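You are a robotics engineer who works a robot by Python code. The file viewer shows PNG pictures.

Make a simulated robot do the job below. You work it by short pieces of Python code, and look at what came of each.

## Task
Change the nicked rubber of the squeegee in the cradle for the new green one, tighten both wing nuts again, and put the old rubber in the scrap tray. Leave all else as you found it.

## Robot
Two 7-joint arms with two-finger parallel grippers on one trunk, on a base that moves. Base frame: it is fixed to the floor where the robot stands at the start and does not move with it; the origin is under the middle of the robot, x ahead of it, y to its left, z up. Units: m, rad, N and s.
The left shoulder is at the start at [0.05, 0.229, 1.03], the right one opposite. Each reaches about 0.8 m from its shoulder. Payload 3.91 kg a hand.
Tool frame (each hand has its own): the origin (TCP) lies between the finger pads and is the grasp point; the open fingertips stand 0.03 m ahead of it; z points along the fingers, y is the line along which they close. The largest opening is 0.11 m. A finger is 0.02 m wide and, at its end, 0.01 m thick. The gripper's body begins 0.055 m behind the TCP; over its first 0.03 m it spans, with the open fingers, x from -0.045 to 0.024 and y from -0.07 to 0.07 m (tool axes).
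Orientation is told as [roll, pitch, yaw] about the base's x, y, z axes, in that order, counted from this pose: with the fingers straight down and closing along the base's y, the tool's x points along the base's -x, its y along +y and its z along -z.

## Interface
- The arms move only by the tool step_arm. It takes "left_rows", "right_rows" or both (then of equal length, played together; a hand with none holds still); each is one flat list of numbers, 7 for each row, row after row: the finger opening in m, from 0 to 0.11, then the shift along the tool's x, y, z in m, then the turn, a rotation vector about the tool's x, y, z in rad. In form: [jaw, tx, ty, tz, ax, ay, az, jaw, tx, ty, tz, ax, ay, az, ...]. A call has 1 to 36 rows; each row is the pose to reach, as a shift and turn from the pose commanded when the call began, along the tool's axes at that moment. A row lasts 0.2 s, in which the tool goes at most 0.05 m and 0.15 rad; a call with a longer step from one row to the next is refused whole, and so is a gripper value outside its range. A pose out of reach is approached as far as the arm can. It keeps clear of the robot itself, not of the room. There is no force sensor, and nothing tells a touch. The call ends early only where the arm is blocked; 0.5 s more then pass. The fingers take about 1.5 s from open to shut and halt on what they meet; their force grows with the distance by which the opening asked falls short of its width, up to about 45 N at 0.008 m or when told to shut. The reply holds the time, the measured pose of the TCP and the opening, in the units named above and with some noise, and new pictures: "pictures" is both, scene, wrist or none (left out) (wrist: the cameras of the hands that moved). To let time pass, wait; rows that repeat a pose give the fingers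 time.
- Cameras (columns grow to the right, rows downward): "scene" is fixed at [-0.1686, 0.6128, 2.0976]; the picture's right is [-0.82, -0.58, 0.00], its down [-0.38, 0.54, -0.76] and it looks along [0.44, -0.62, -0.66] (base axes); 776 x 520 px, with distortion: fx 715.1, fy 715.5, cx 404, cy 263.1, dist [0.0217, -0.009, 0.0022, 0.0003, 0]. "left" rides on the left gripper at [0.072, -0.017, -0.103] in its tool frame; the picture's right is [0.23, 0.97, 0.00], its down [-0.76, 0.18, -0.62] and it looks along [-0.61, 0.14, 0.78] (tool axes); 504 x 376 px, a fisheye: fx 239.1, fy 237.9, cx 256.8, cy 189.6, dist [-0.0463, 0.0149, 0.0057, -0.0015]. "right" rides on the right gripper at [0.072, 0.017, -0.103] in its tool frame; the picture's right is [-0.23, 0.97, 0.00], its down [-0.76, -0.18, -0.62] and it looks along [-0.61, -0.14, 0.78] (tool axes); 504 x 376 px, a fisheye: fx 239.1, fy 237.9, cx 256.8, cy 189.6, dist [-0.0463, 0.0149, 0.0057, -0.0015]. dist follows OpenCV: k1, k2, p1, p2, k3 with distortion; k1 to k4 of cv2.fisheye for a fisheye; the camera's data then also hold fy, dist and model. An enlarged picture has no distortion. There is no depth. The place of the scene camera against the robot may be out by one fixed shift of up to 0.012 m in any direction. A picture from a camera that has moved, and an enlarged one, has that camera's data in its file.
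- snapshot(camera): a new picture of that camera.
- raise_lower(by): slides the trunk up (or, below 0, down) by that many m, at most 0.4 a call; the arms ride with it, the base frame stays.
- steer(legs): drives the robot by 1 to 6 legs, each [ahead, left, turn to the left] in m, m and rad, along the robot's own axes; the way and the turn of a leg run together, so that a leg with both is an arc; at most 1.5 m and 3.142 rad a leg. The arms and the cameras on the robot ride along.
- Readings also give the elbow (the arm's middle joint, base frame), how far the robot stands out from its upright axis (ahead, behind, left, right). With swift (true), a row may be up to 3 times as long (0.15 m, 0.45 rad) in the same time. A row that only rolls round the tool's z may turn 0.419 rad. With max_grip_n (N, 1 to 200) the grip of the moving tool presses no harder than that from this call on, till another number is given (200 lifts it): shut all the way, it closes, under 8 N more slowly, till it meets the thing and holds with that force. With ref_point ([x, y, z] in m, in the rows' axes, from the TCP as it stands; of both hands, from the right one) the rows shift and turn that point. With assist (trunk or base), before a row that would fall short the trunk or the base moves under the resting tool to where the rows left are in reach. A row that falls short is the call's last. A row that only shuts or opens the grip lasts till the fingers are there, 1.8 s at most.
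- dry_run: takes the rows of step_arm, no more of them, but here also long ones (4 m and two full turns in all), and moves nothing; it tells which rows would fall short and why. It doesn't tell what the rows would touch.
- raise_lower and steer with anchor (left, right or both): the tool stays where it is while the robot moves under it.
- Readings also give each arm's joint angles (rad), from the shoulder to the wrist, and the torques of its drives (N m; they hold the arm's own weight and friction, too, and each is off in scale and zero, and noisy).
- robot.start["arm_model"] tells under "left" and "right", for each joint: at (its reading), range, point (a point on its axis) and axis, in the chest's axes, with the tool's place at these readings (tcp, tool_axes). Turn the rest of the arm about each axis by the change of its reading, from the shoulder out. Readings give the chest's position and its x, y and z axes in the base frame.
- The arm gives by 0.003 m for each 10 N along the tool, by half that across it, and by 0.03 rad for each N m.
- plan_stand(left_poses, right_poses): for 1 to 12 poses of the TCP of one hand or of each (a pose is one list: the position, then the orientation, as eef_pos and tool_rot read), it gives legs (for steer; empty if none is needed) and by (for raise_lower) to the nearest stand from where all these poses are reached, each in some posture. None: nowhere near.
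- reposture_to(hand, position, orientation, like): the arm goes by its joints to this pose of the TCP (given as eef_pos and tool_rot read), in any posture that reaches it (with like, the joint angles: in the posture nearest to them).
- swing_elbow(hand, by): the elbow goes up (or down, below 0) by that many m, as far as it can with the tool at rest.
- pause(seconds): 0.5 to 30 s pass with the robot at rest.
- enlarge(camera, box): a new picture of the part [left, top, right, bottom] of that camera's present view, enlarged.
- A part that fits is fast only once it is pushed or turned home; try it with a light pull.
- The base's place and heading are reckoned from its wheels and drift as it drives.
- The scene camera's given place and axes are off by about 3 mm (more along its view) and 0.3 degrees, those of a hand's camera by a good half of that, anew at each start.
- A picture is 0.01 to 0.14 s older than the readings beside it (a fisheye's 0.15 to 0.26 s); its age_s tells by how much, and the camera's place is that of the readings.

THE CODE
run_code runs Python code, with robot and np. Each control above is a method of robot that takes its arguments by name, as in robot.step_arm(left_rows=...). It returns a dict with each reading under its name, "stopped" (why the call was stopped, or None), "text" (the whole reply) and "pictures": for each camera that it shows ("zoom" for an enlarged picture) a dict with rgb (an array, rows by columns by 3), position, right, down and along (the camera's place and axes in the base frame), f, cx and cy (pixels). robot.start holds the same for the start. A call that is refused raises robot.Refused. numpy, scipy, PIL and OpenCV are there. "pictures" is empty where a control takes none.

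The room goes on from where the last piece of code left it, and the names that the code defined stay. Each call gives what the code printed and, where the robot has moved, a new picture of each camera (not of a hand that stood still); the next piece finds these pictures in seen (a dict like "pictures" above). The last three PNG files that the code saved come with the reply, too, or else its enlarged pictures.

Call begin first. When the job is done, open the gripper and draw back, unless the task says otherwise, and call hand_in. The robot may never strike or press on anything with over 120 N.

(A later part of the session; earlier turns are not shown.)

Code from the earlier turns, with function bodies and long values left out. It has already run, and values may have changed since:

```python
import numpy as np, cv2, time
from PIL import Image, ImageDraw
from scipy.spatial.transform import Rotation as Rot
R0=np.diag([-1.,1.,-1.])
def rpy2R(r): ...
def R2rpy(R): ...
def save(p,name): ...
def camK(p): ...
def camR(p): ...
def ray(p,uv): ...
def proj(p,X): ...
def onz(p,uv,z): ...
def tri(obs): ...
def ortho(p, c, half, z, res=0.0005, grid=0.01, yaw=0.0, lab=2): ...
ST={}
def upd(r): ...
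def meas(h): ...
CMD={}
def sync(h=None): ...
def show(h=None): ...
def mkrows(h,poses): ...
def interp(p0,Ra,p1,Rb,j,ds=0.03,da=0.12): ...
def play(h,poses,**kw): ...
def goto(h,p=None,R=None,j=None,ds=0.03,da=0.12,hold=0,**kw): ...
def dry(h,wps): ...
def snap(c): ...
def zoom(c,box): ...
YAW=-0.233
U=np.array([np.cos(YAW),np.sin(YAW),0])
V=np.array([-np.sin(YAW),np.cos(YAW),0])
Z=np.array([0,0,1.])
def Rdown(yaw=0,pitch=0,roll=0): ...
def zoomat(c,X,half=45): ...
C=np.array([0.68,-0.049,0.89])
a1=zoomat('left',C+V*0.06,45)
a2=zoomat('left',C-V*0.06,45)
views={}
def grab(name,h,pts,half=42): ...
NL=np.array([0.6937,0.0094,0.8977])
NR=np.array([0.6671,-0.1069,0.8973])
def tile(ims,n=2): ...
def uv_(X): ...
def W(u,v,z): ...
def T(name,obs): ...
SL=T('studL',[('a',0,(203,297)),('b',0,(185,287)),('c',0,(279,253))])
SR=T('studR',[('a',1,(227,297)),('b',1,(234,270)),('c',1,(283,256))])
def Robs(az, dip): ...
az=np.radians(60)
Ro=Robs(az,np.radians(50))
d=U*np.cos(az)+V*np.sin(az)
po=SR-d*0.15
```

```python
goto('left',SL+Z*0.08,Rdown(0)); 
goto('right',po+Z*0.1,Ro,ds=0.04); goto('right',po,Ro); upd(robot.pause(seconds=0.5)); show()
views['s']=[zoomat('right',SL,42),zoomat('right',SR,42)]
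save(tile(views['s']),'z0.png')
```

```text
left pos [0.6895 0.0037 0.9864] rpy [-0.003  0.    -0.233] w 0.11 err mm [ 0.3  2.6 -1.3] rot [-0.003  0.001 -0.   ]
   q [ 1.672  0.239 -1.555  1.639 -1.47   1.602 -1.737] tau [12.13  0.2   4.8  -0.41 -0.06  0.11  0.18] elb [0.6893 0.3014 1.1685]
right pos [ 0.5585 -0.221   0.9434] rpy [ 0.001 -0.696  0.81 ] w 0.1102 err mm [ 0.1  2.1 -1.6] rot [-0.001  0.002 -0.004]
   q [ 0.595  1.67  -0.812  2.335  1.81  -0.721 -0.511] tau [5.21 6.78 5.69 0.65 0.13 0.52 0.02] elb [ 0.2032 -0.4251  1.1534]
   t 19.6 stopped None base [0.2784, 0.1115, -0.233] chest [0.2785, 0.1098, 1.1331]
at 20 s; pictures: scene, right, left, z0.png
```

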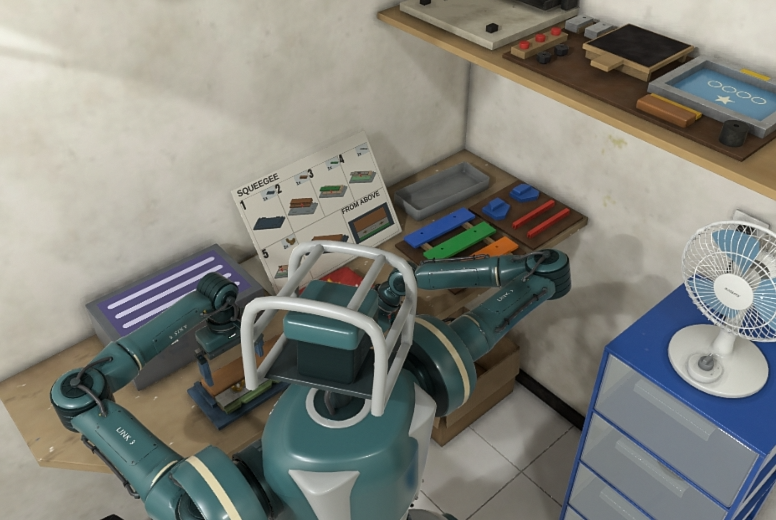

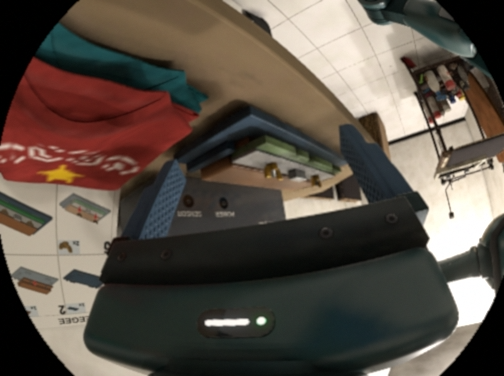

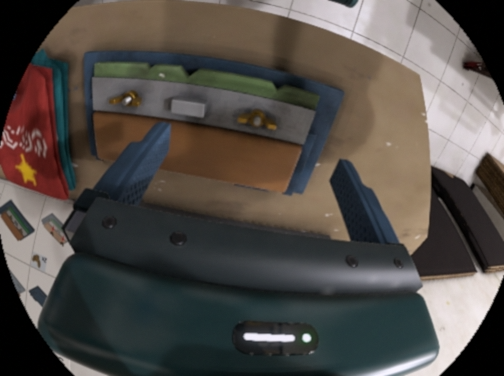

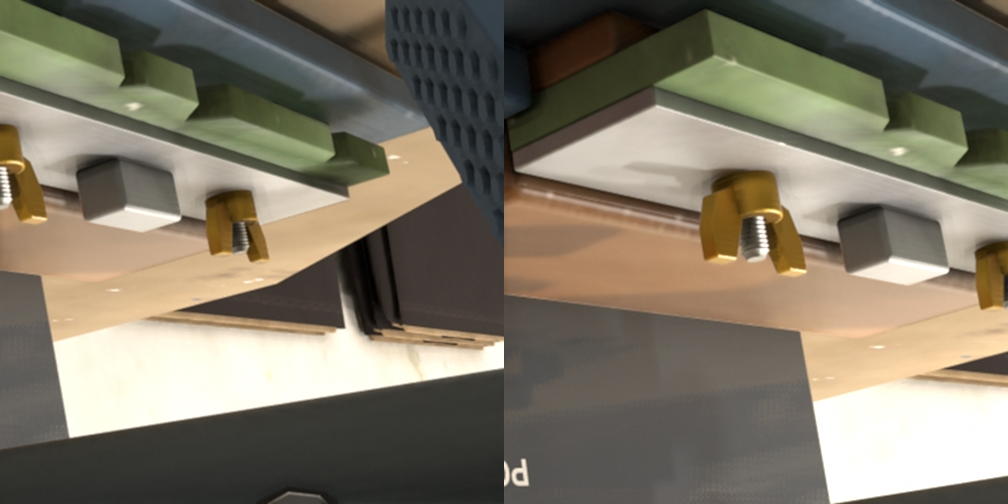

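```python
def plane(p,c,e1,e2,half,res=0.0001,grid=0.005,lab=1,o1=0,o2=0):
    # view on plane through c; picture right=e1, up=e2; grid labels in mm (offsets o1,o2 added)
    h1,h2=half if hasattr(half,'__len__') else (half,half)
    n1=int(round(2*h1/res));n2=int(round(2*h2/res))
    A,B=np.meshgrid(-h1+np.arange(n1)*res,h2-np.arange(n2)*res)
    P=np.array(c)+A.reshape(-1,1)*e1+B.reshape(-1,1)*e2
    uv=proj(p,P).reshape(n2,n1,2).astype(np.float32)
    im=cv2.remap(p['rgb'],uv[...,0],uv[...,1],cv2.INTER_CUBIC)
    if grid:
        I=Image.fromarray(im);D=ImageDraw.Draw(I,'RGBA')
        for k in range(int(np.ceil((o2-h2)/grid)),int(np.floor((o2+h2)/grid))+1):
            r=(o2+h2-k*grid)/res; D.line([(0,r),(n1,r)],fill=(0,255,255,110 if k==0 else 45))
            if k%lab==0: D.text((1,r-5),f'{k*grid*1000:.0f}',fill=(0,255,255,255))
        for k in range(int(np.ceil((o1-h1)/grid)),int(np.floor((o1+h1)/grid))+1):
            r=(k*grid-o1+h1)/res; D.line([(r,0),(r,n2)],fill=(0,255,255,110 if k==0 else 45))
            if k%lab==0: D.text((r-6,1),f'{k*grid*1000:.0f}',fill=(0,255,255,255))
        im=np.array(I)
    return im
def side(p,X,half=0.025,res=0.0001,**k):
    d=np.array(X)-p['position']; d[2]=0; d/=np.linalg.norm(d); e1=np.cross(d,Z)
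    return plane(p,X,e1,Z,half,res,o2=X[2],**k)
def top(p,X,half=0.025,res=0.0001,**k):
    return plane(p,X,-V,U,half,res,**k)
def avgmeas(n=4):
    acc={'left':[],'right':[]}
    for i in range(n):
        r=robot.snapshot(camera='scene')
        if 'left_eef_pos' not in r: r=robot.pause(seconds=0.5)
        upd(r)
        for h in acc: acc[h].append(meas(h))
    return {h:(np.mean([a[0] for a in acc[h]],0),Rot.from_matrix(np.array([a[1] for a in acc[h]])).mean().as_matrix(),np.std([a[0] for a in acc[h]],0)) for h in acc}
m=avgmeas(5); print(m)
SL=T('studL',[('a',0,(203,297)),('b',0,(185,287)),('c',0,(279,253)),('s',0,(241,252))])
SR=T('studR',[('a',1,(227,297)),('b',1,(234,270)),('c',1,(283,256)),('s',1,(252,257))])
save(tile([side(views['s'][1],SR-Z*0.01),plane(views['a'][0],SL-Z*0.01,-V,Z,0.025,o2=SL[2]-0.01),top(views['b'][0],SL+Z*0.002),top(views['b'][1],SR+Z*0.002)]),'z0.png')
```

```text
{'left': (array([0.6895, 0.0037, 0.9864]), array([[-0.973 ,  0.2309, -0.0007],
       [ 0.2309,  0.973 , -0.0029],
       [ 0.    , -0.003 , -1.    ]]), array([0., 0., 0.])), 'right': (array([ 0.5586, -0.2211,  0.9435]), array([[-0.5291, -0.7247,  0.4413],
       [-0.5558,  0.689 ,  0.4651],
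       [-0.6412,  0.0008, -0.7674]]), array([0., 0., 0.]))}
studL [0.6892 0.0014 0.9071] uvz [0.6702 0.1605 0.9071] res [0.26 0.34 0.5  0.37]
studR [ 0.6613 -0.1138  0.9071] uvz [0.6697 0.042  0.9071] res [0.25 0.12 0.28 0.39]
at 22 s; pictures: scene, z0.png
```

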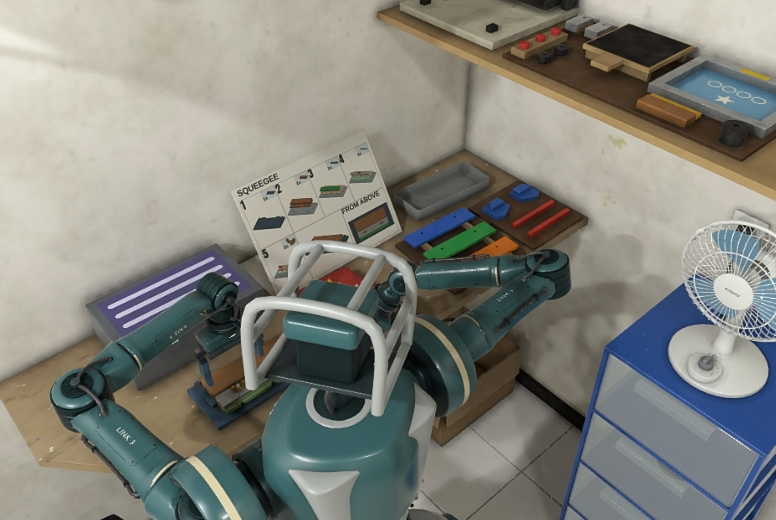

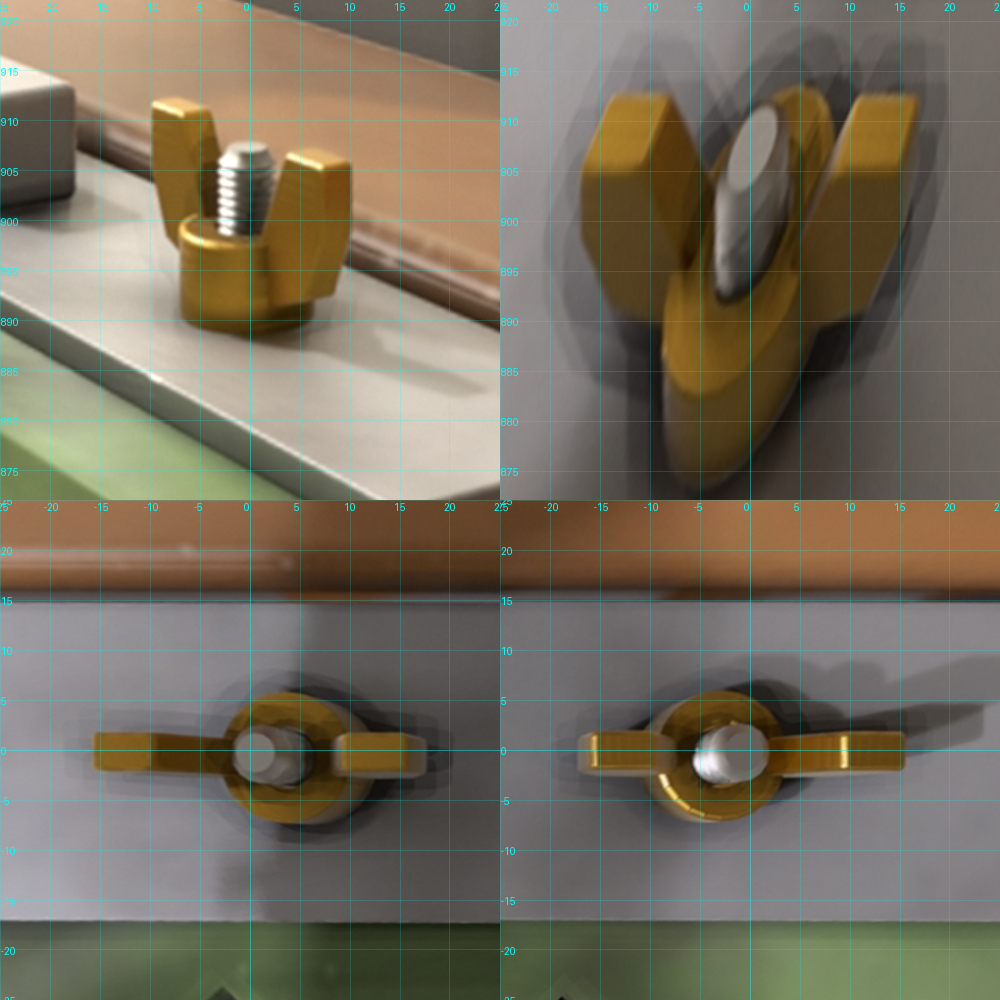

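```python
def precise(h,p,R,j=None,n=2,tol=0.0003,**k):
    goto(h,p,R,j,hold=1,**k)
    for i in range(n):
        pm,Rm=meas(h)
        if np.linalg.norm(pm-p)<tol and np.linalg.norm(Rot.from_matrix(Rm.T@R).as_rotvec())<0.003: break
        sync(h); goto(h,p,R,hold=1)
sync()
t0=time.time()
precise('left',np.array([SL[0],SL[1],0.946]),Rdown(0),j=0.046); show('left')
print(time.time()-t0)
upd(robot.pause(seconds=0.5)); show('left')
pl=zoomat('left',SL,42); pr=zoomat('right',SL,42)
save(tile([pl,side(pr,SL,half=0.05,res=0.0002)]),'z0.png')
print(time.time()-t0)
```

```text
left pos [0.6899 0.0011 0.9465] rpy [-0.001  0.001 -0.232] w 0.0455 err mm [ 0.7 -0.3  0.5] rot [-0.001  0.001  0.001]
   q [ 1.607  0.232 -1.604  1.637 -1.534  1.545 -1.737] tau [11.91  0.58  4.9  -0.19 -0.05  0.09  0.18] elb [0.6933 0.3028 1.1439]
   t 24.2 stopped None base [0.2784, 0.1115, -0.233] chest [0.2785, 0.1098, 1.1331]
0.9452342987060547
left pos [0.6899 0.0012 0.9464] rpy [-0.001  0.001 -0.232] w 0.0455 err mm [ 0.7 -0.2  0.4] rot [-0.001  0.001  0.001]
   q [ 1.607  0.232 -1.604  1.637 -1.534  1.545 -1.735] tau [12.16  0.54  4.81 -0.09 -0.07  0.12  0.16] elb [0.6933 0.3028 1.1439]
   t 24.7 stopped None base [0.2784, 0.1115, -0.233] chest [0.2785, 0.1098, 1.1331]
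4.0123515129089355
at 25 s; pictures: scene, left, z0.png
```

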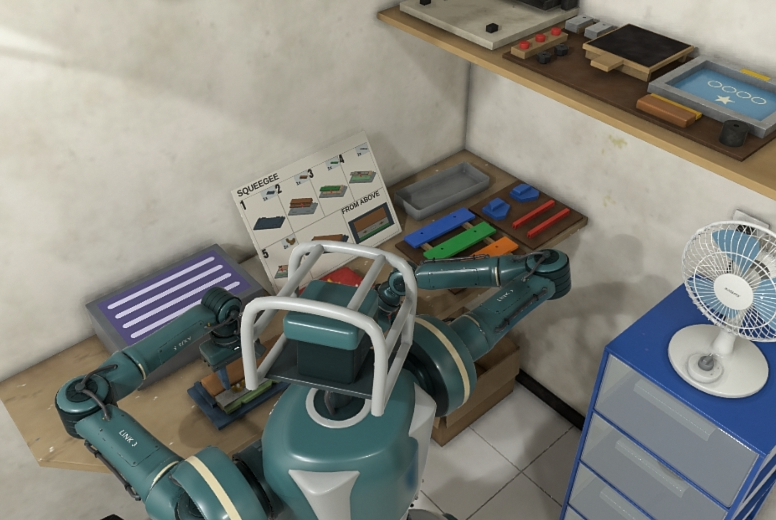

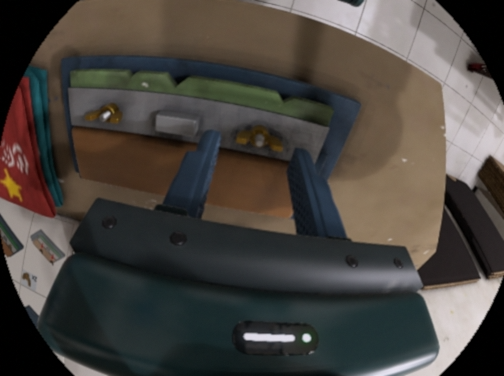

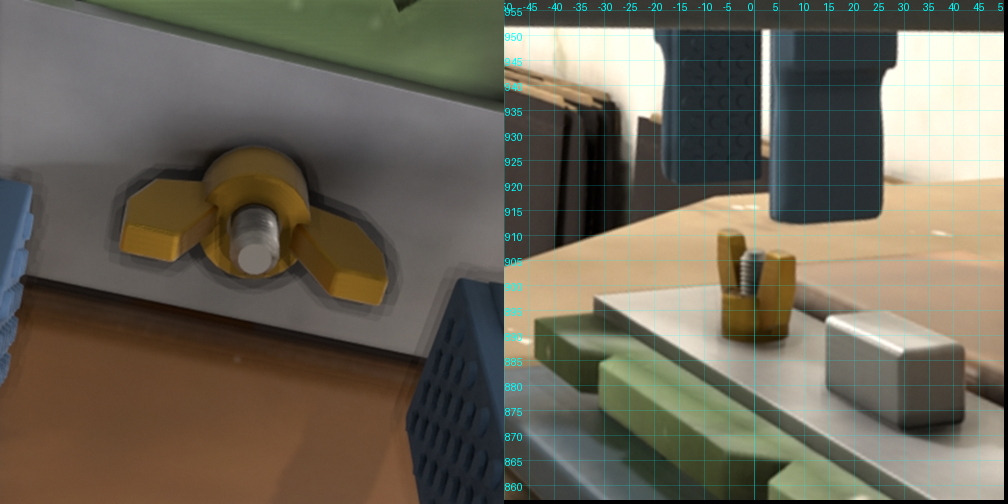

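```python
def box_edges(c,R,lo,hi):
    P=[c+R@np.array([x,y,z]) for x in(lo[0],hi[0]) for y in(lo[1],hi[1]) for z in(lo[2],hi[2])]
    E=[(a,b) for a in range(8) for b in range(a+1,8) if bin(a^b).count('1')==1]
    return [(P[a],P[b]) for a,b in E]
def finger_edges(h):
    p,R=meas(h); w=ST[h+'_gripper_width']/2
    return box_edges(p,R,(-.01,w,0.01),(.01,w+.01,.03))+box_edges(p,R,(-.01,-w-.01,0.01),(.01,-w,.03))
def over(p,edges,pts=(),col=(255,0,0,200),scale=1):
    I=Image.fromarray(p['rgb']); 
    if scale!=1: I=I.resize((I.width*scale,I.height*scale),Image.BICUBIC)
    D=ImageDraw.Draw(I,'RGBA')
    for a,b in edges:
        uv=(proj(p,[a,b])+0.5)*scale-0.5; D.line([tuple(uv[0]),tuple(uv[1])],fill=col)
    for X in pts:
        u,v=(proj(p,X)+0.5)*scale-0.5; D.line([(u-5,v),(u+5,v)],fill=(0,255,0,255)); D.line([(u,v-5),(u,v+5)],fill=(0,255,0,255))
    return np.array(I)
pl2=zoomat('left',SL+Z*0.008,75); pr2_=zoomat('right',SL+Z*0.008,25)
E=finger_edges('left')
save(tile([over(pl2,E,[SL],scale=2),over(pr2_,E,[SL],scale=2)]),'z0.png')
```

```text
at 25 s; pictures: none, as the robot has not moved
```

View /workdir/runs/start0/z0.png

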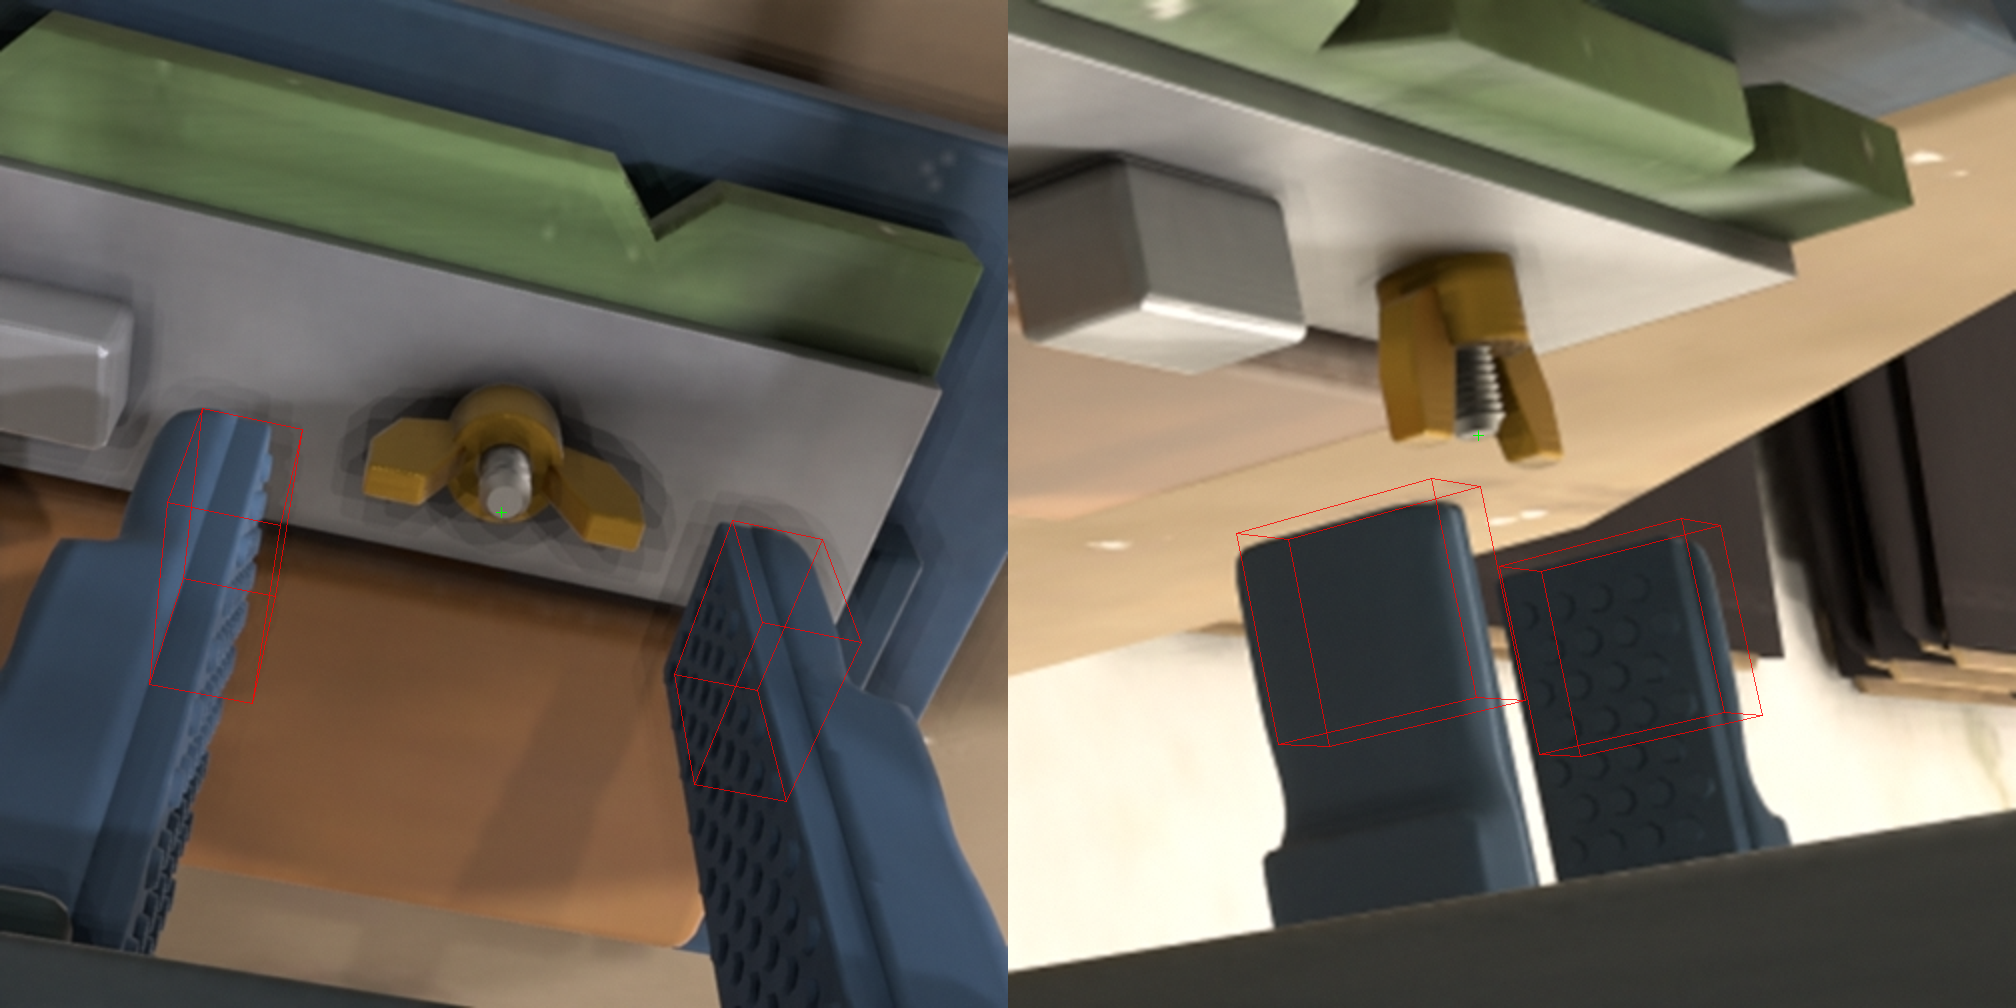

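```python
cal=[]
def rec(h,X,idx,half=42):
    p=zoomat(h,X,half); p['tool']=meas(h); p['idx']=idx; p['h']=h; return p
for z,yaws in [(0.948,[0,-1.0,1.0,2.1,3.14,4.2]),(1.01,[4.2,3.14,1.57,0])]:
    for y in yaws:
        # go in two steps to keep the sense of turning
        y0=(R2rpy(CMD['left'][1])[2]-YAW); 
        if 'lastyaw' in globals(): y0=lastyaw
        for yy in np.linspace(y0,y,int(abs(y-y0)/2)+2)[1:]:
            goto('left',np.array([SL[0],SL[1],z]),Rdown(yy),da=0.14)
        lastyaw=y
        upd(robot.pause(seconds=0.6))
        pm,Rm=meas('left'); print(z,y,np.round((pm-CMD['left'][0])*1000,1),np.round(Rot.from_matrix(Rm@CMD['left'][1].T).as_rotvec(),4),ST['left_joint angles'][6])
        cal.append(rec('left',SL,0))
        s=snap('left'); uv=proj(s,SR)
        if 45<uv[0]<460 and 30<uv[1]<190: cal.append(rec('left',SR,1))
print(len(cal))
save(tile([top(p,[SL,SR][p['idx']],half=0.006,res=0.00004,grid=0.001,lab=2) for p in cal],5),'c0.png')
```

```text
0.948 0 [ 1.6 -0.6 -0.1] [-0.0007  0.0012  0.001 ] -1.735
0.948 -1.0 [ 1.6  0.2 -0.3] [-0.0051  0.0025 -0.001 ] -2.737
0.948 1.0 [ 0.3  0.4 -1.4] [-0.0042  0.0001 -0.001 ] -0.74
0.948 2.1 [ 1.2  0.5 -0.6] [-0.0045 -0.0024 -0.002 ] 0.365
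0.948 3.14 [ 0.3 -0.1  0.6] [-0.0054  0.0033 -0.002 ] 1.401
0.948 4.2 [ 0.  -0.7  1.3] [-0.0015  0.0028 -0.0038] 2.457
1.01 4.2 [ 2.7 -0.4  0.4] [-0.0015  0.0028 -0.0038] 2.436
1.01 3.14 [ 1.7 -0.6 -0.6] [-0.0039  0.0051 -0.003 ] 1.386
1.01 1.57 [ 2.4  0.4 -0.4] [-0.0071  0.0048  0.001 ] -0.176
1.01 0 [ 0.5 -0.1  0.9] [-0.0063 -0.0006 -0.001 ] -1.738
15
at 52 s; pictures: scene, left, c0.png
```

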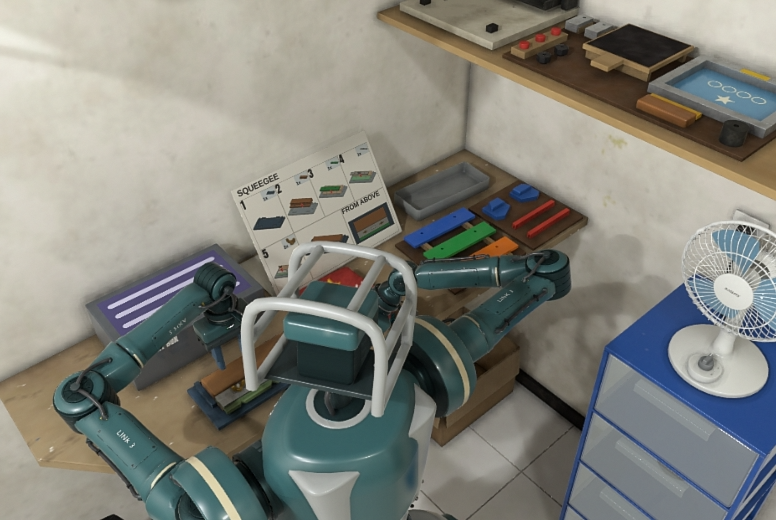

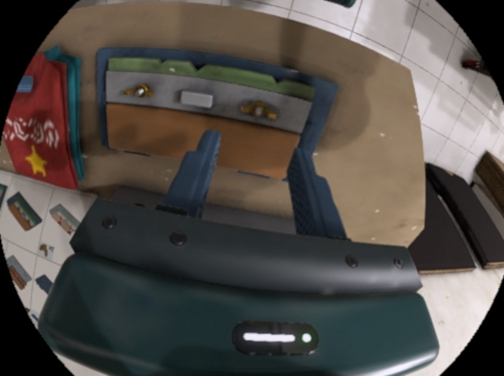

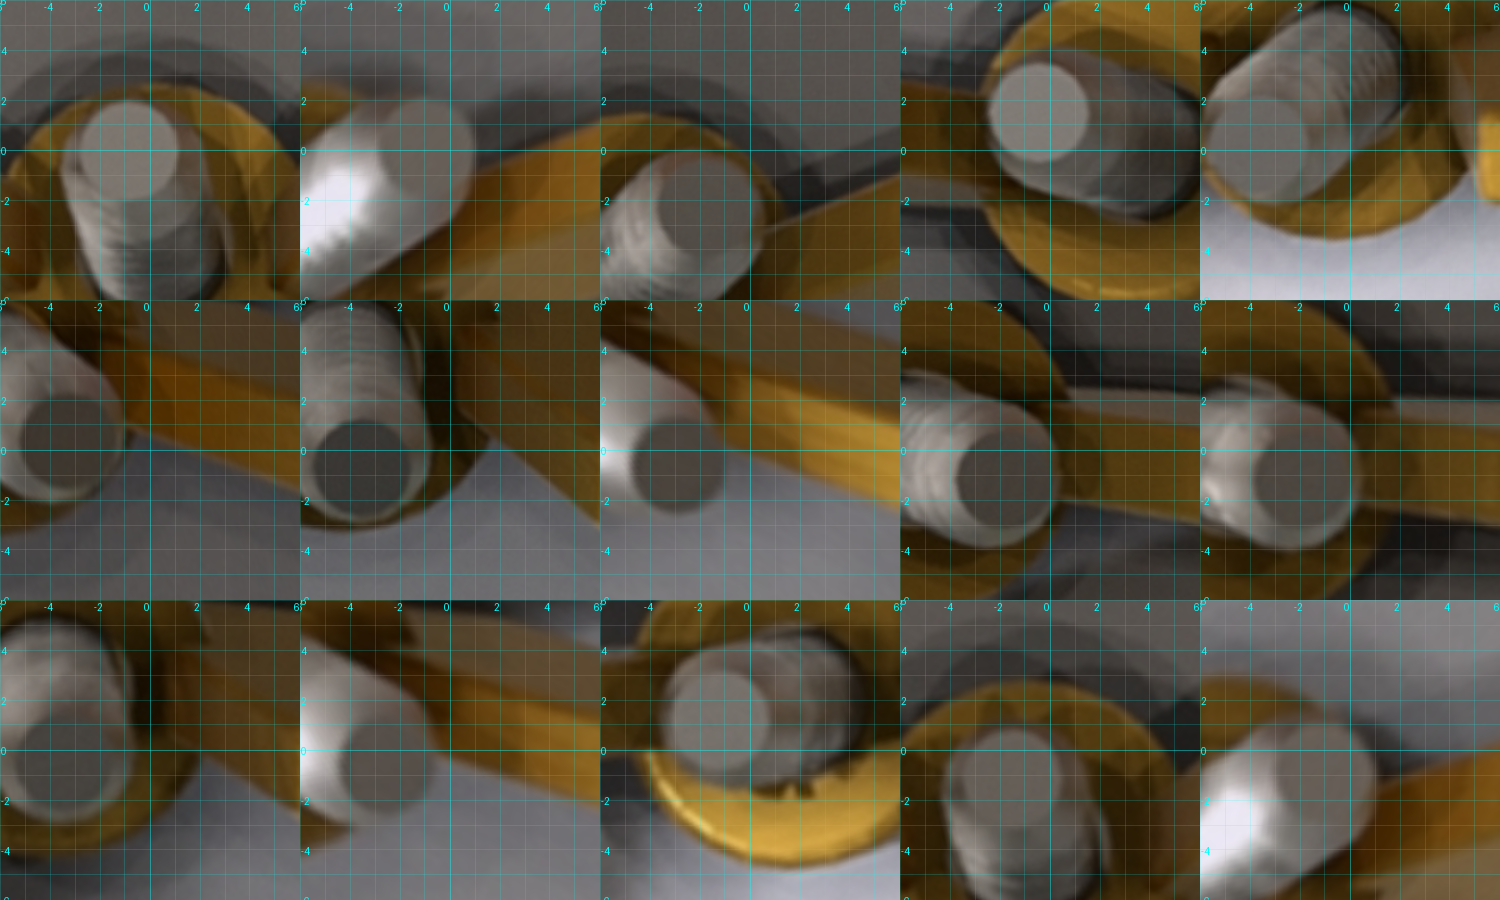

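```python
from scipy.optimize import least_squares
px=[(130,150),(127,147),(106,204),(138,112),(59,146),(68,141),(62,167),(79,165),(105,181),(102,179),(63,159),(88,164),(120,121),(113,178),(123,170)]
SL0,SR0=SL.copy(),SR.copy()
for p,(a,b) in zip(cal,px):
    X=[SL0,SR0][p['idx']]+(-V)*(a-150)*4e-5+U*(150-b)*4e-5
    p['uv']=proj(p,X)
NOM={'left':(np.array([0.072,-0.017,-0.103]),None),'right':(np.array([0.072,0.017,-0.103]),None)}
def corr(p,x):
    # x: shift and turn of the camera in its own axes
    q=dict(p); Rc=camR(p); q['position']=p['position']+Rc@x[:3]; R2=Rc@Rot.from_rotvec(x[3:6]).as_matrix()
    q['right'],q['down'],q['along']=R2.T; return q
def resid(x):
    r=[]
    for p in cal:
        q=corr(p,x); X=x[6+3*p['idx']:9+3*p['idx']]
        d=ray(q,p['uv']); r+=list(np.cross(X-q['position'],d)/0.0002)
    return np.r_[r,x[:3]/0.002,x[3:6]/0.003]
s=least_squares(resid,np.r_[np.zeros(6),SL0,SR0],x_scale=0.001)
print(s.x[:3]*1000,s.x[3:6],s.x[6:9],s.x[9:12],uv_(s.x[6:9]),uv_(s.x[9:12]))
print(np.round(np.linalg.norm(resid(s.x)[:45].reshape(-1,3),axis=1)*0.2,2))
cov=np.linalg.inv(s.jac.T@s.jac); print(np.sqrt(np.diag(cov))*1000)
print([p['idx'] for p in cal])
for p in cal[:4]:
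    pt,Rt=p['tool']; print(Rt.T@(p['position']-pt),(Rt.T@camR(p))[:,2])
```

```text
[ 2.1629 -1.0101 -0.0358] [-0.005  -0.0041 -0.0035] [0.6893 0.0034 0.9064] [ 0.6615 -0.1118  0.9068] [0.6698 0.1625 0.9064] [0.6694 0.0439 0.9068]
[0.28 0.22 0.87 1.04 0.91 0.56 0.21 0.32 0.8  0.71 0.4  0.28 0.71 0.85 0.37]
[0.3104 1.3268 1.5959 1.8371 2.051  2.4499 0.0674 0.0676 2.1223 0.3762 0.5517 2.1262]
[0, 1, 0, 0, 0, 1, 0, 1, 0, 0, 0, 1, 0, 0, 1]
[ 0.0728 -0.0176 -0.102 ] [-0.6061  0.1433  0.7823]
[ 0.0728 -0.0176 -0.102 ] [-0.6061  0.1433  0.7823]
[ 0.0727 -0.0189 -0.1022] [-0.6062  0.1407  0.7828]
[ 0.0728 -0.0197 -0.104 ] [-0.6047  0.1429  0.7835]
at 52 s; pictures: none, as the robot has not moved
```

```python
rel=[]
for p in cal:
    pt,Rt=p['tool']; rel.append((Rt.T@(p['position']-pt),Rt.T@camR(p)))
tm=np.mean([a for a,b in rel],0); Rm_=Rot.from_matrix(np.array([b for a,b in rel])).mean().as_matrix()
for p,(a,b) in zip(cal,rel): print(p['idx'],np.round(p['tool'][1]@(a-tm)*1000,2),np.round(Rot.from_matrix(p['tool'][1]@b@Rm_.T@p['tool'][1].T).as_rotvec()*1000,1), np.round((p['position']-camR(p)@Rm_.T@tm-np.array([SL0[0],SL0[1],0.948]))*1000,2))
print(tm)
cal_b=cal
cal2=[]
for p in cal:
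    q=dict(p); pt,Rt=p['tool']; q['position']=pt+Rt@tm; q['right'],q['down'],q['along']=(Rt@Rm_).T; cal2.append(q)
cal=cal2
s2=least_squares(resid,np.r_[np.zeros(6),SL0,SR0],x_scale=0.001)
print(s2.x[:3]*1000,s2.x[3:6],s2.x[6:9],s2.x[9:12])
print(np.round(np.linalg.norm(resid(s2.x)[:45].reshape(-1,3),axis=1)*0.2,2))
cal=cal_b
for i in range(3):
    r=robot.pause(seconds=2); print(r['left_eef_pos'],r['left_tool_rot'],snap('left')['position'])
```

```text
0 [-0.44 -0.27 -0.5 ] [ 1.6 -0.1  0.5] [ 1.2  -0.67 -0.59]
1 [-0.44 -0.27 -0.5 ] [ 1.6 -0.1  0.5] [ 1.2  -0.67 -0.59]
0 [-1.64 -0.33 -0.28] [-0.6  2.   1.1] [-0.16 -0.15 -0.63]
0 [ 1.47 -1.98  1.52] [-0.9  1.8  1.3] [ 1.54 -1.63 -0.  ]
0 [-1.55  0.3   0.91] [ 0.6  0.1 -1. ] [-0.28  0.88  0.35]
1 [-1.55  0.3   0.91] [ 0.6  0.1 -1. ] [-0.28  0.88  0.35]
0 [ 0.27 -0.11 -0.86] [1.5 2.2 1.6] [ 0.37 -0.18 -0.09]
1 [ 0.27 -0.11 -0.86] [1.5 2.2 1.6] [ 0.37 -0.18 -0.09]
0 [ 0.18 -1.35  0.19] [1.9 1.4 1.1] [ 0.13 -1.91  1.42]
0 [-1.22 -1.25 -0.71] [-0.9 -0.7  0.1] [ 1.57 -1.75 61.73]
0 [-1.    0.51  0.57] [-0.9 -0.9 -1.5] [ 0.81 -0.07 61.9 ]
1 [-1.    0.51  0.57] [-0.9 -0.9 -1.5] [ 0.81 -0.07 61.9 ]
0 [-1.03 -2.44 -0.03] [ 1.3 -0.7 -1.8] [ 1.59 -1.91 61.67]
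0 [-0.76  0.71 -0.46] [ 0.6  1.3 -0.5] [-0.37  0.62 62.34]
1 [-0.76  0.71 -0.46] [ 0.6  1.3 -0.5] [-0.37  0.62 62.34]
[ 0.0725 -0.0172 -0.1025]
[1.4693 0.1658 0.164 ] [ 0.0003 -0.0009 -0.0014] [0.6899 0.0038 0.907 ] [ 0.6624 -0.1118  0.9077]
[0.48 0.12 0.89 1.58 0.8  1.23 0.98 1.07 0.5  0.49 0.77 0.58 0.79 0.35 0.52]
[0.6897, 0.0013, 1.011] [-0.006, -0.004, -0.232] [0.6144 0.0026 1.1129]
[0.6897, 0.0013, 1.011] [-0.006, -0.004, -0.232] [0.6144 0.0026 1.1129]
[0.6897, 0.0013, 1.011] [-0.006, -0.004, -0.232] [0.6144 0.0026 1.1129]
at 58 s; pictures: scene
```

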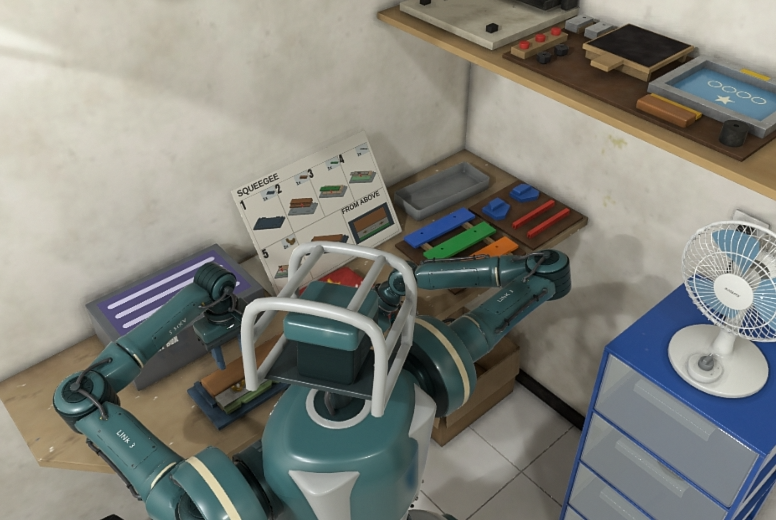

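```python
seq=[(0.948,0),(0.948,0),(0.948,-1.0),(0.948,1.0),(0.948,2.1),(0.948,2.1),(0.948,3.14),(0.948,3.14),(0.948,4.2),(1.01,4.2),(1.01,3.14),(1.01,3.14),(1.01,1.57),(1.01,0),(1.01,0)]
TC={'left':(np.array([0.0725,-0.0172,-0.1025]),Rm_.copy())}
def withpose(p,pt,Rt,h,x=None):
    q=dict(p); t,Rc=TC[h]; q['position']=pt+Rt@t; q['right'],q['down'],q['along']=(Rt@Rc).T
    return corr(q,x) if x is not None else q
def resid3(x):
    r=[]
    for p,(z,y) in zip(cal_b,seq):
        Rt=Rot.from_rotvec([x[12],x[13],0]).as_matrix()@Rdown(y)
        q=withpose(p,np.array([SL0[0],SL0[1],z]),Rt,'left',x[:6]); X=x[6+3*p['idx']:9+3*p['idx']]
        d=ray(q,p['uv']); r+=list(np.cross(X-q['position'],d)/0.0002)
    return np.r_[r,x[:3]/0.002,x[3:6]/0.003,x[12:14]/0.005]
s3=least_squares(resid3,np.r_[np.zeros(6),SL0,SR0,0,0],x_scale=0.001)
print(s3.x[:3]*1000,s3.x[3:6],s3.x[6:9],s3.x[9:12],s3.x[12:])
print(np.round(np.linalg.norm(resid3(s3.x)[:45].reshape(-1,3),axis=1)*0.2,2))
print(np.sqrt(np.diag(np.linalg.inv(s3.jac.T@s3.jac)))*1000)
print(CMD['left'][0])
```

```text
[1.2057 0.7721 0.6153] [ 0.0052 -0.0003 -0.0005] [0.6891 0.004  0.9061] [ 0.6615 -0.1123  0.9062] [-0.0048 -0.0035]
[0.26 0.42 0.44 0.37 0.38 0.18 0.29 0.48 0.83 0.73 0.43 0.41 0.65 0.37 0.32]
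[0.3085 1.3389 1.613  1.9073 2.0492 2.4524 0.1324 0.137  2.1389 0.4019 0.6374 2.1291 1.83   1.7012]
[0.6892 0.0014 1.01  ]
at 58 s; pictures: none, as the robot has not moved
```

```python
XC={'left':s3.x[:6].copy()}
SL=np.array([0.6892,0.0039,0.9065]); SR=np.array([0.6616,-0.1121,0.9065])
# take out the small tilt of the commanded frame
pc,Rc=CMD['left']; CMD['left']=(pc,Rot.from_rotvec([-0.004,0,0]).as_matrix()@Rc)
def at(S,z): return np.array([S[0],S[1],z])
goto('left',at(SL,0.95),Rdown(0)); goto('left',at(SL,0.926),ds=0.01,hold=1); upd(robot.pause(seconds=0.5)); show('left')
i1=zoomat('left',SL,50); i2=zoomat('right',SL,42)
goto('left',j=0.022,hold=2); upd(robot.pause(seconds=0.5)); show('left')
i3=zoomat('left',SL,50); i4=zoomat('right',SL,42)
save(tile([i1,side(i2,SL,half=0.04,res=0.00016),i3,side(i4,SL,half=0.04,res=0.00016)]),'g0.png')
ref_r=snap('right')
```

```text
left pos [0.6898 0.0047 0.9259] rpy [-0.006 -0.002 -0.232] w 0.0455 err mm [ 0.6  0.8 -0.1] rot [-0.006 -0.001  0.001]
   q [ 1.497  0.248 -1.534  1.656 -1.641  1.59  -1.735] tau [12.3  -0.42  4.87  0.35 -0.06  0.1   0.16] elb [0.6888 0.3064 1.1109]
   t 60.2 stopped None base [0.2784, 0.1115, -0.233] chest [0.2795, 0.1105, 1.1314]
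left pos [0.6901 0.0044 0.9258] rpy [-0.001  0.005 -0.234] w 0.0306 err mm [ 0.9  0.5 -0.2] rot [ 0.     0.005 -0.001]
   q [ 1.497  0.243 -1.536  1.649 -1.637  1.595 -1.737] tau [12.04 -0.17  4.7   0.68  0.05  0.2   0.17] elb [0.6909 0.3071 1.1103]
   t 61.9 stopped None base [0.2784, 0.1115, -0.233] chest [0.2796, 0.1104, 1.1314]
at 62 s; pictures: scene, left, g0.png
```

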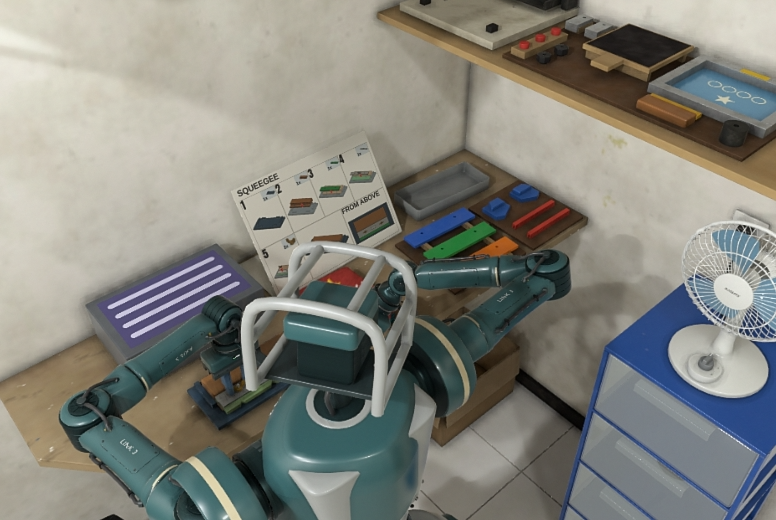

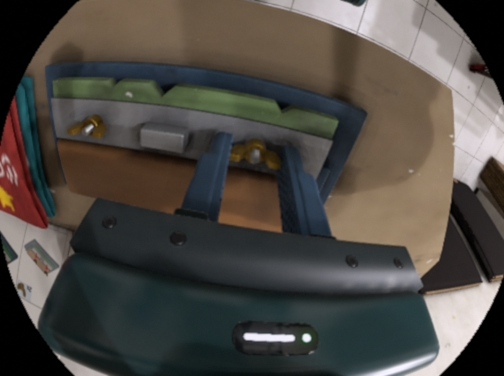

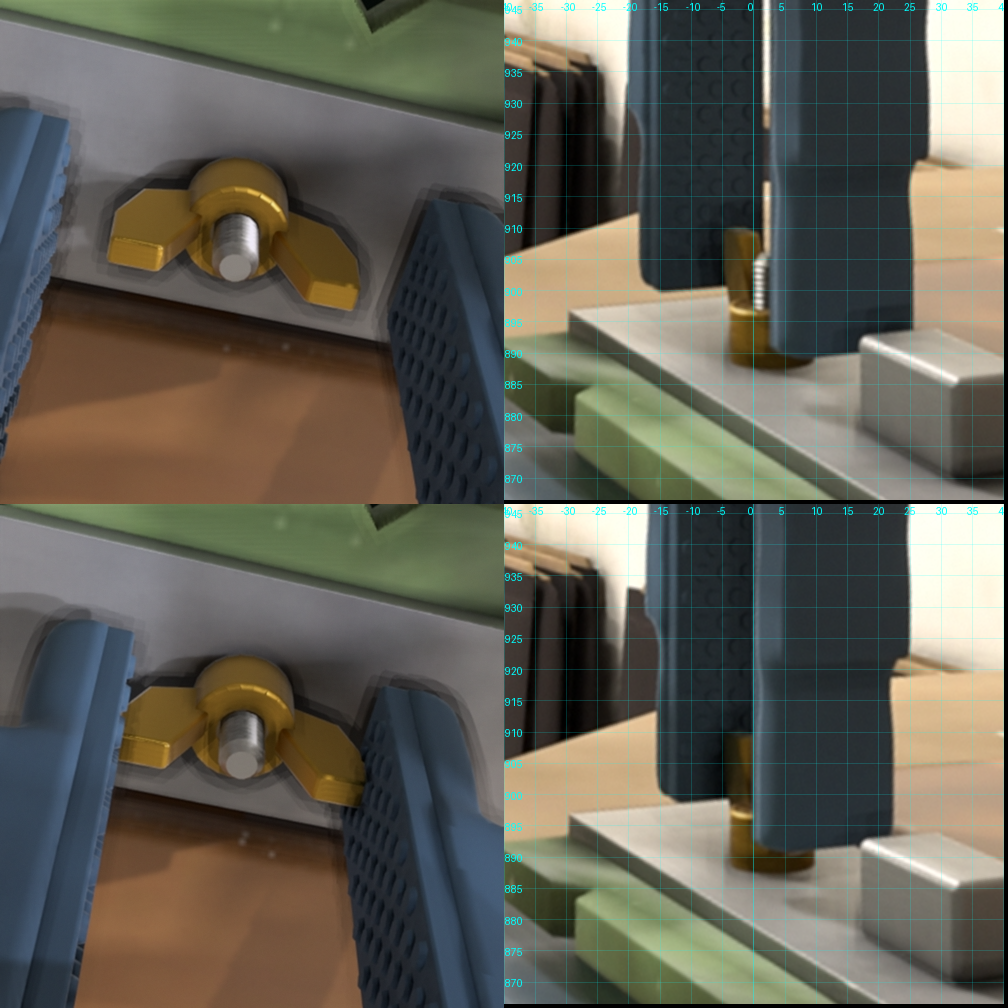

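```python
def yawm(h='left'):
    y=ST[h+'_tool_rot'][2]-YAW; yc=R2rpy(CMD[h][1])[2]-YAW
    return (y-yc+np.pi)%(2*np.pi)-np.pi
for y in [0.02,0.04,0.06,0.09,0.12,0.16,0.2]:
    goto('left',R=Rdown(y),hold=1)
    print(y,'lag',round(yawm(),3),'tau7',ST['left_joint torques'][6],'w',ST['left_gripper_width'],ST['stopped'])
upd(robot.pause(seconds=0.5))
i3=zoomat('left',SL,50); now_r=snap('right')
save(tile([i3,np.abs(now_r['rgb'].astype(int)-ref_r['rgb']).clip(0,85).astype(np.uint8)*3]),'g1.png')
```

```text
0.02 lag -0.008 tau7 0.28 w 0.0306 None
0.04 lag -0.004 tau7 0.31 w 0.0306 None
0.06 lag -0.007 tau7 0.31 w 0.0306 None
0.09 lag -0.003 tau7 0.31 w 0.0306 None
0.12 lag 0.001 tau7 0.23 w 0.0306 None
0.16 lag -0.007 tau7 0.3 w 0.0306 None
0.2 lag -0.009 tau7 0.28 w 0.0306 None
at 67 s; pictures: scene, left, g1.png
```

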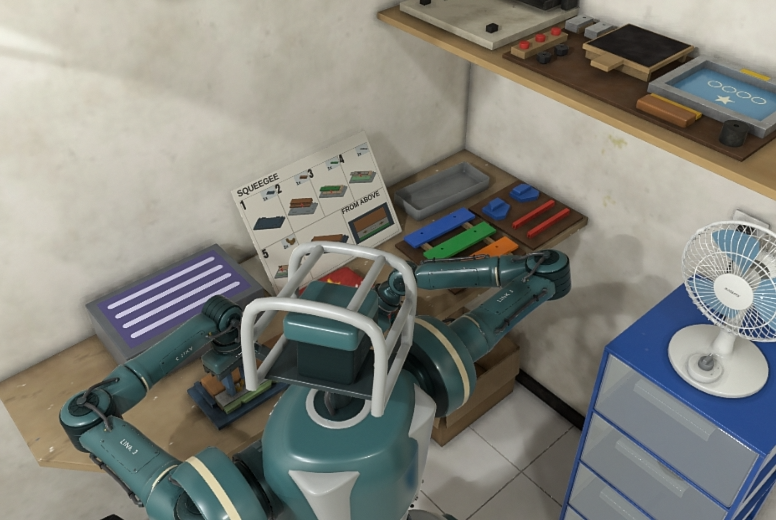

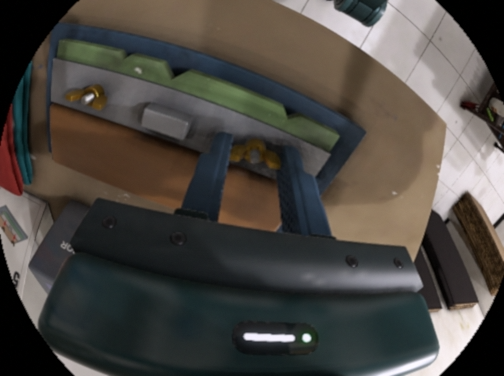

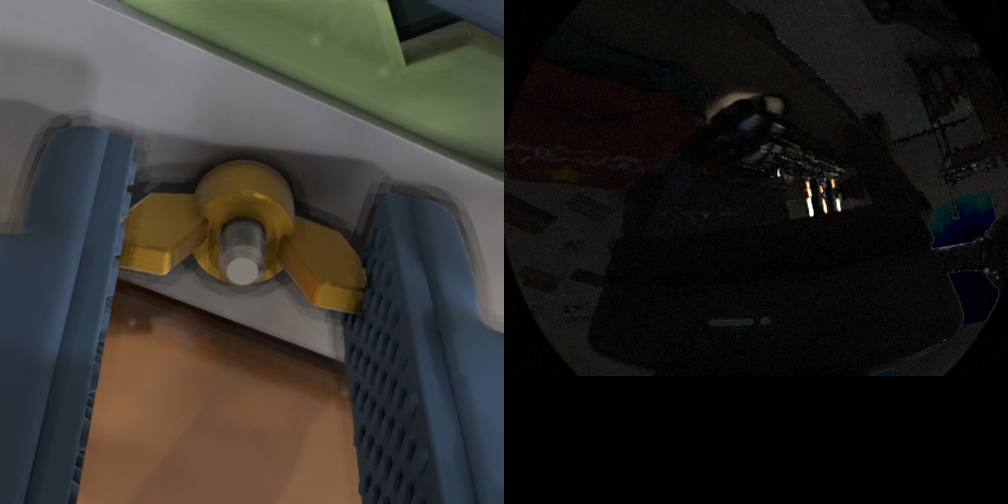

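```python
def turn(h,S,z0,z1,y0,y1,j,da=0.3,hold=0,**kw):
    n=int(np.ceil(abs(y1-y0)/da)); 
    ps=[(at(S,z0+(z1-z0)*k/n),Rdown(y0+(y1-y0)*k/n),j) for k in range(1,n+1)]
    return play(h,ps+[ps[-1]]*hold,**kw)
def jaw(h,j,hold=0,**kw):
    p,R=CMD[h]; return play(h,[(p,R,j)]*(1+hold),**kw)
def log(tag,h='left'): print(tag,'lag',round(yawm(h),3),'tau',np.array(ST[h+'_joint torques']),'w',ST[h+'_gripper_width'],'err',np.round((meas(h)[0]-CMD[h][0])*1000,1),ST['stopped'])
turn('left',SL,0.926,0.9262,0.2,1.2,0.022,da=0.14); log('a')
turn('left',SL,0.9262,0.9265,1.2,np.pi,0.022,da=0.14); log('b')
jaw('left',0.044); log('open')
turn('left',SL,0.9265,0.9265,np.pi,0,0.044,da=0.4); log('back')
upd(robot.pause(seconds=0.5)); j1=zoomat('left',SL,50); j2=zoomat('right',SL,42)
jaw('left',0.026); log('shut')
turn('left',SL,0.9265,0.927,0,np.pi,0.026,da=0.25); log('c')
jaw('left',0.044); turn('left',SL,0.927,0.927,np.pi,0,0.044,da=0.4); 
upd(robot.pause(seconds=0.5)); j3=zoomat('left',SL,50); j4=zoomat('right',SL,42)
save(tile([j1,side(j2,SL,half=0.025),j3,side(j4,SL,half=0.025)]),'g0.png')
```

```text
a lag -0.001 tau [12.88 -0.23  5.92  0.46 -0.2   0.19  0.22] w 0.0306 err [ 0.8 -0.7 -2.8] None
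b lag -0.005 tau [12.71 -0.63  5.94  0.71 -0.13  0.04  0.22] w 0.0306 err [ 0.7  0.  -0.9] None
open lag -0.004 tau [11.82 -0.44  4.69  0.55 -0.18  0.05  0.14] w 0.0438 err [ 0.7  0.  -1. ] None
back lag -0.005 tau [12.26 -0.63  4.94  0.6  -0.08  0.11  0.14] w 0.0438 err [ 2.5  0.7 -0.5] None
shut lag -0.004 tau [12.04 -0.02  4.91  0.27 -0.07  0.27  0.17] w 0.0312 err [ 2.2  0.3 -0.4] None
c lag -0.002 tau [11.85 -1.17  5.26  0.   -0.43 -0.2   0.22] w 0.031 err [-0.8  1.3  0.6] None
at 84 s; pictures: scene, left, g0.png
```

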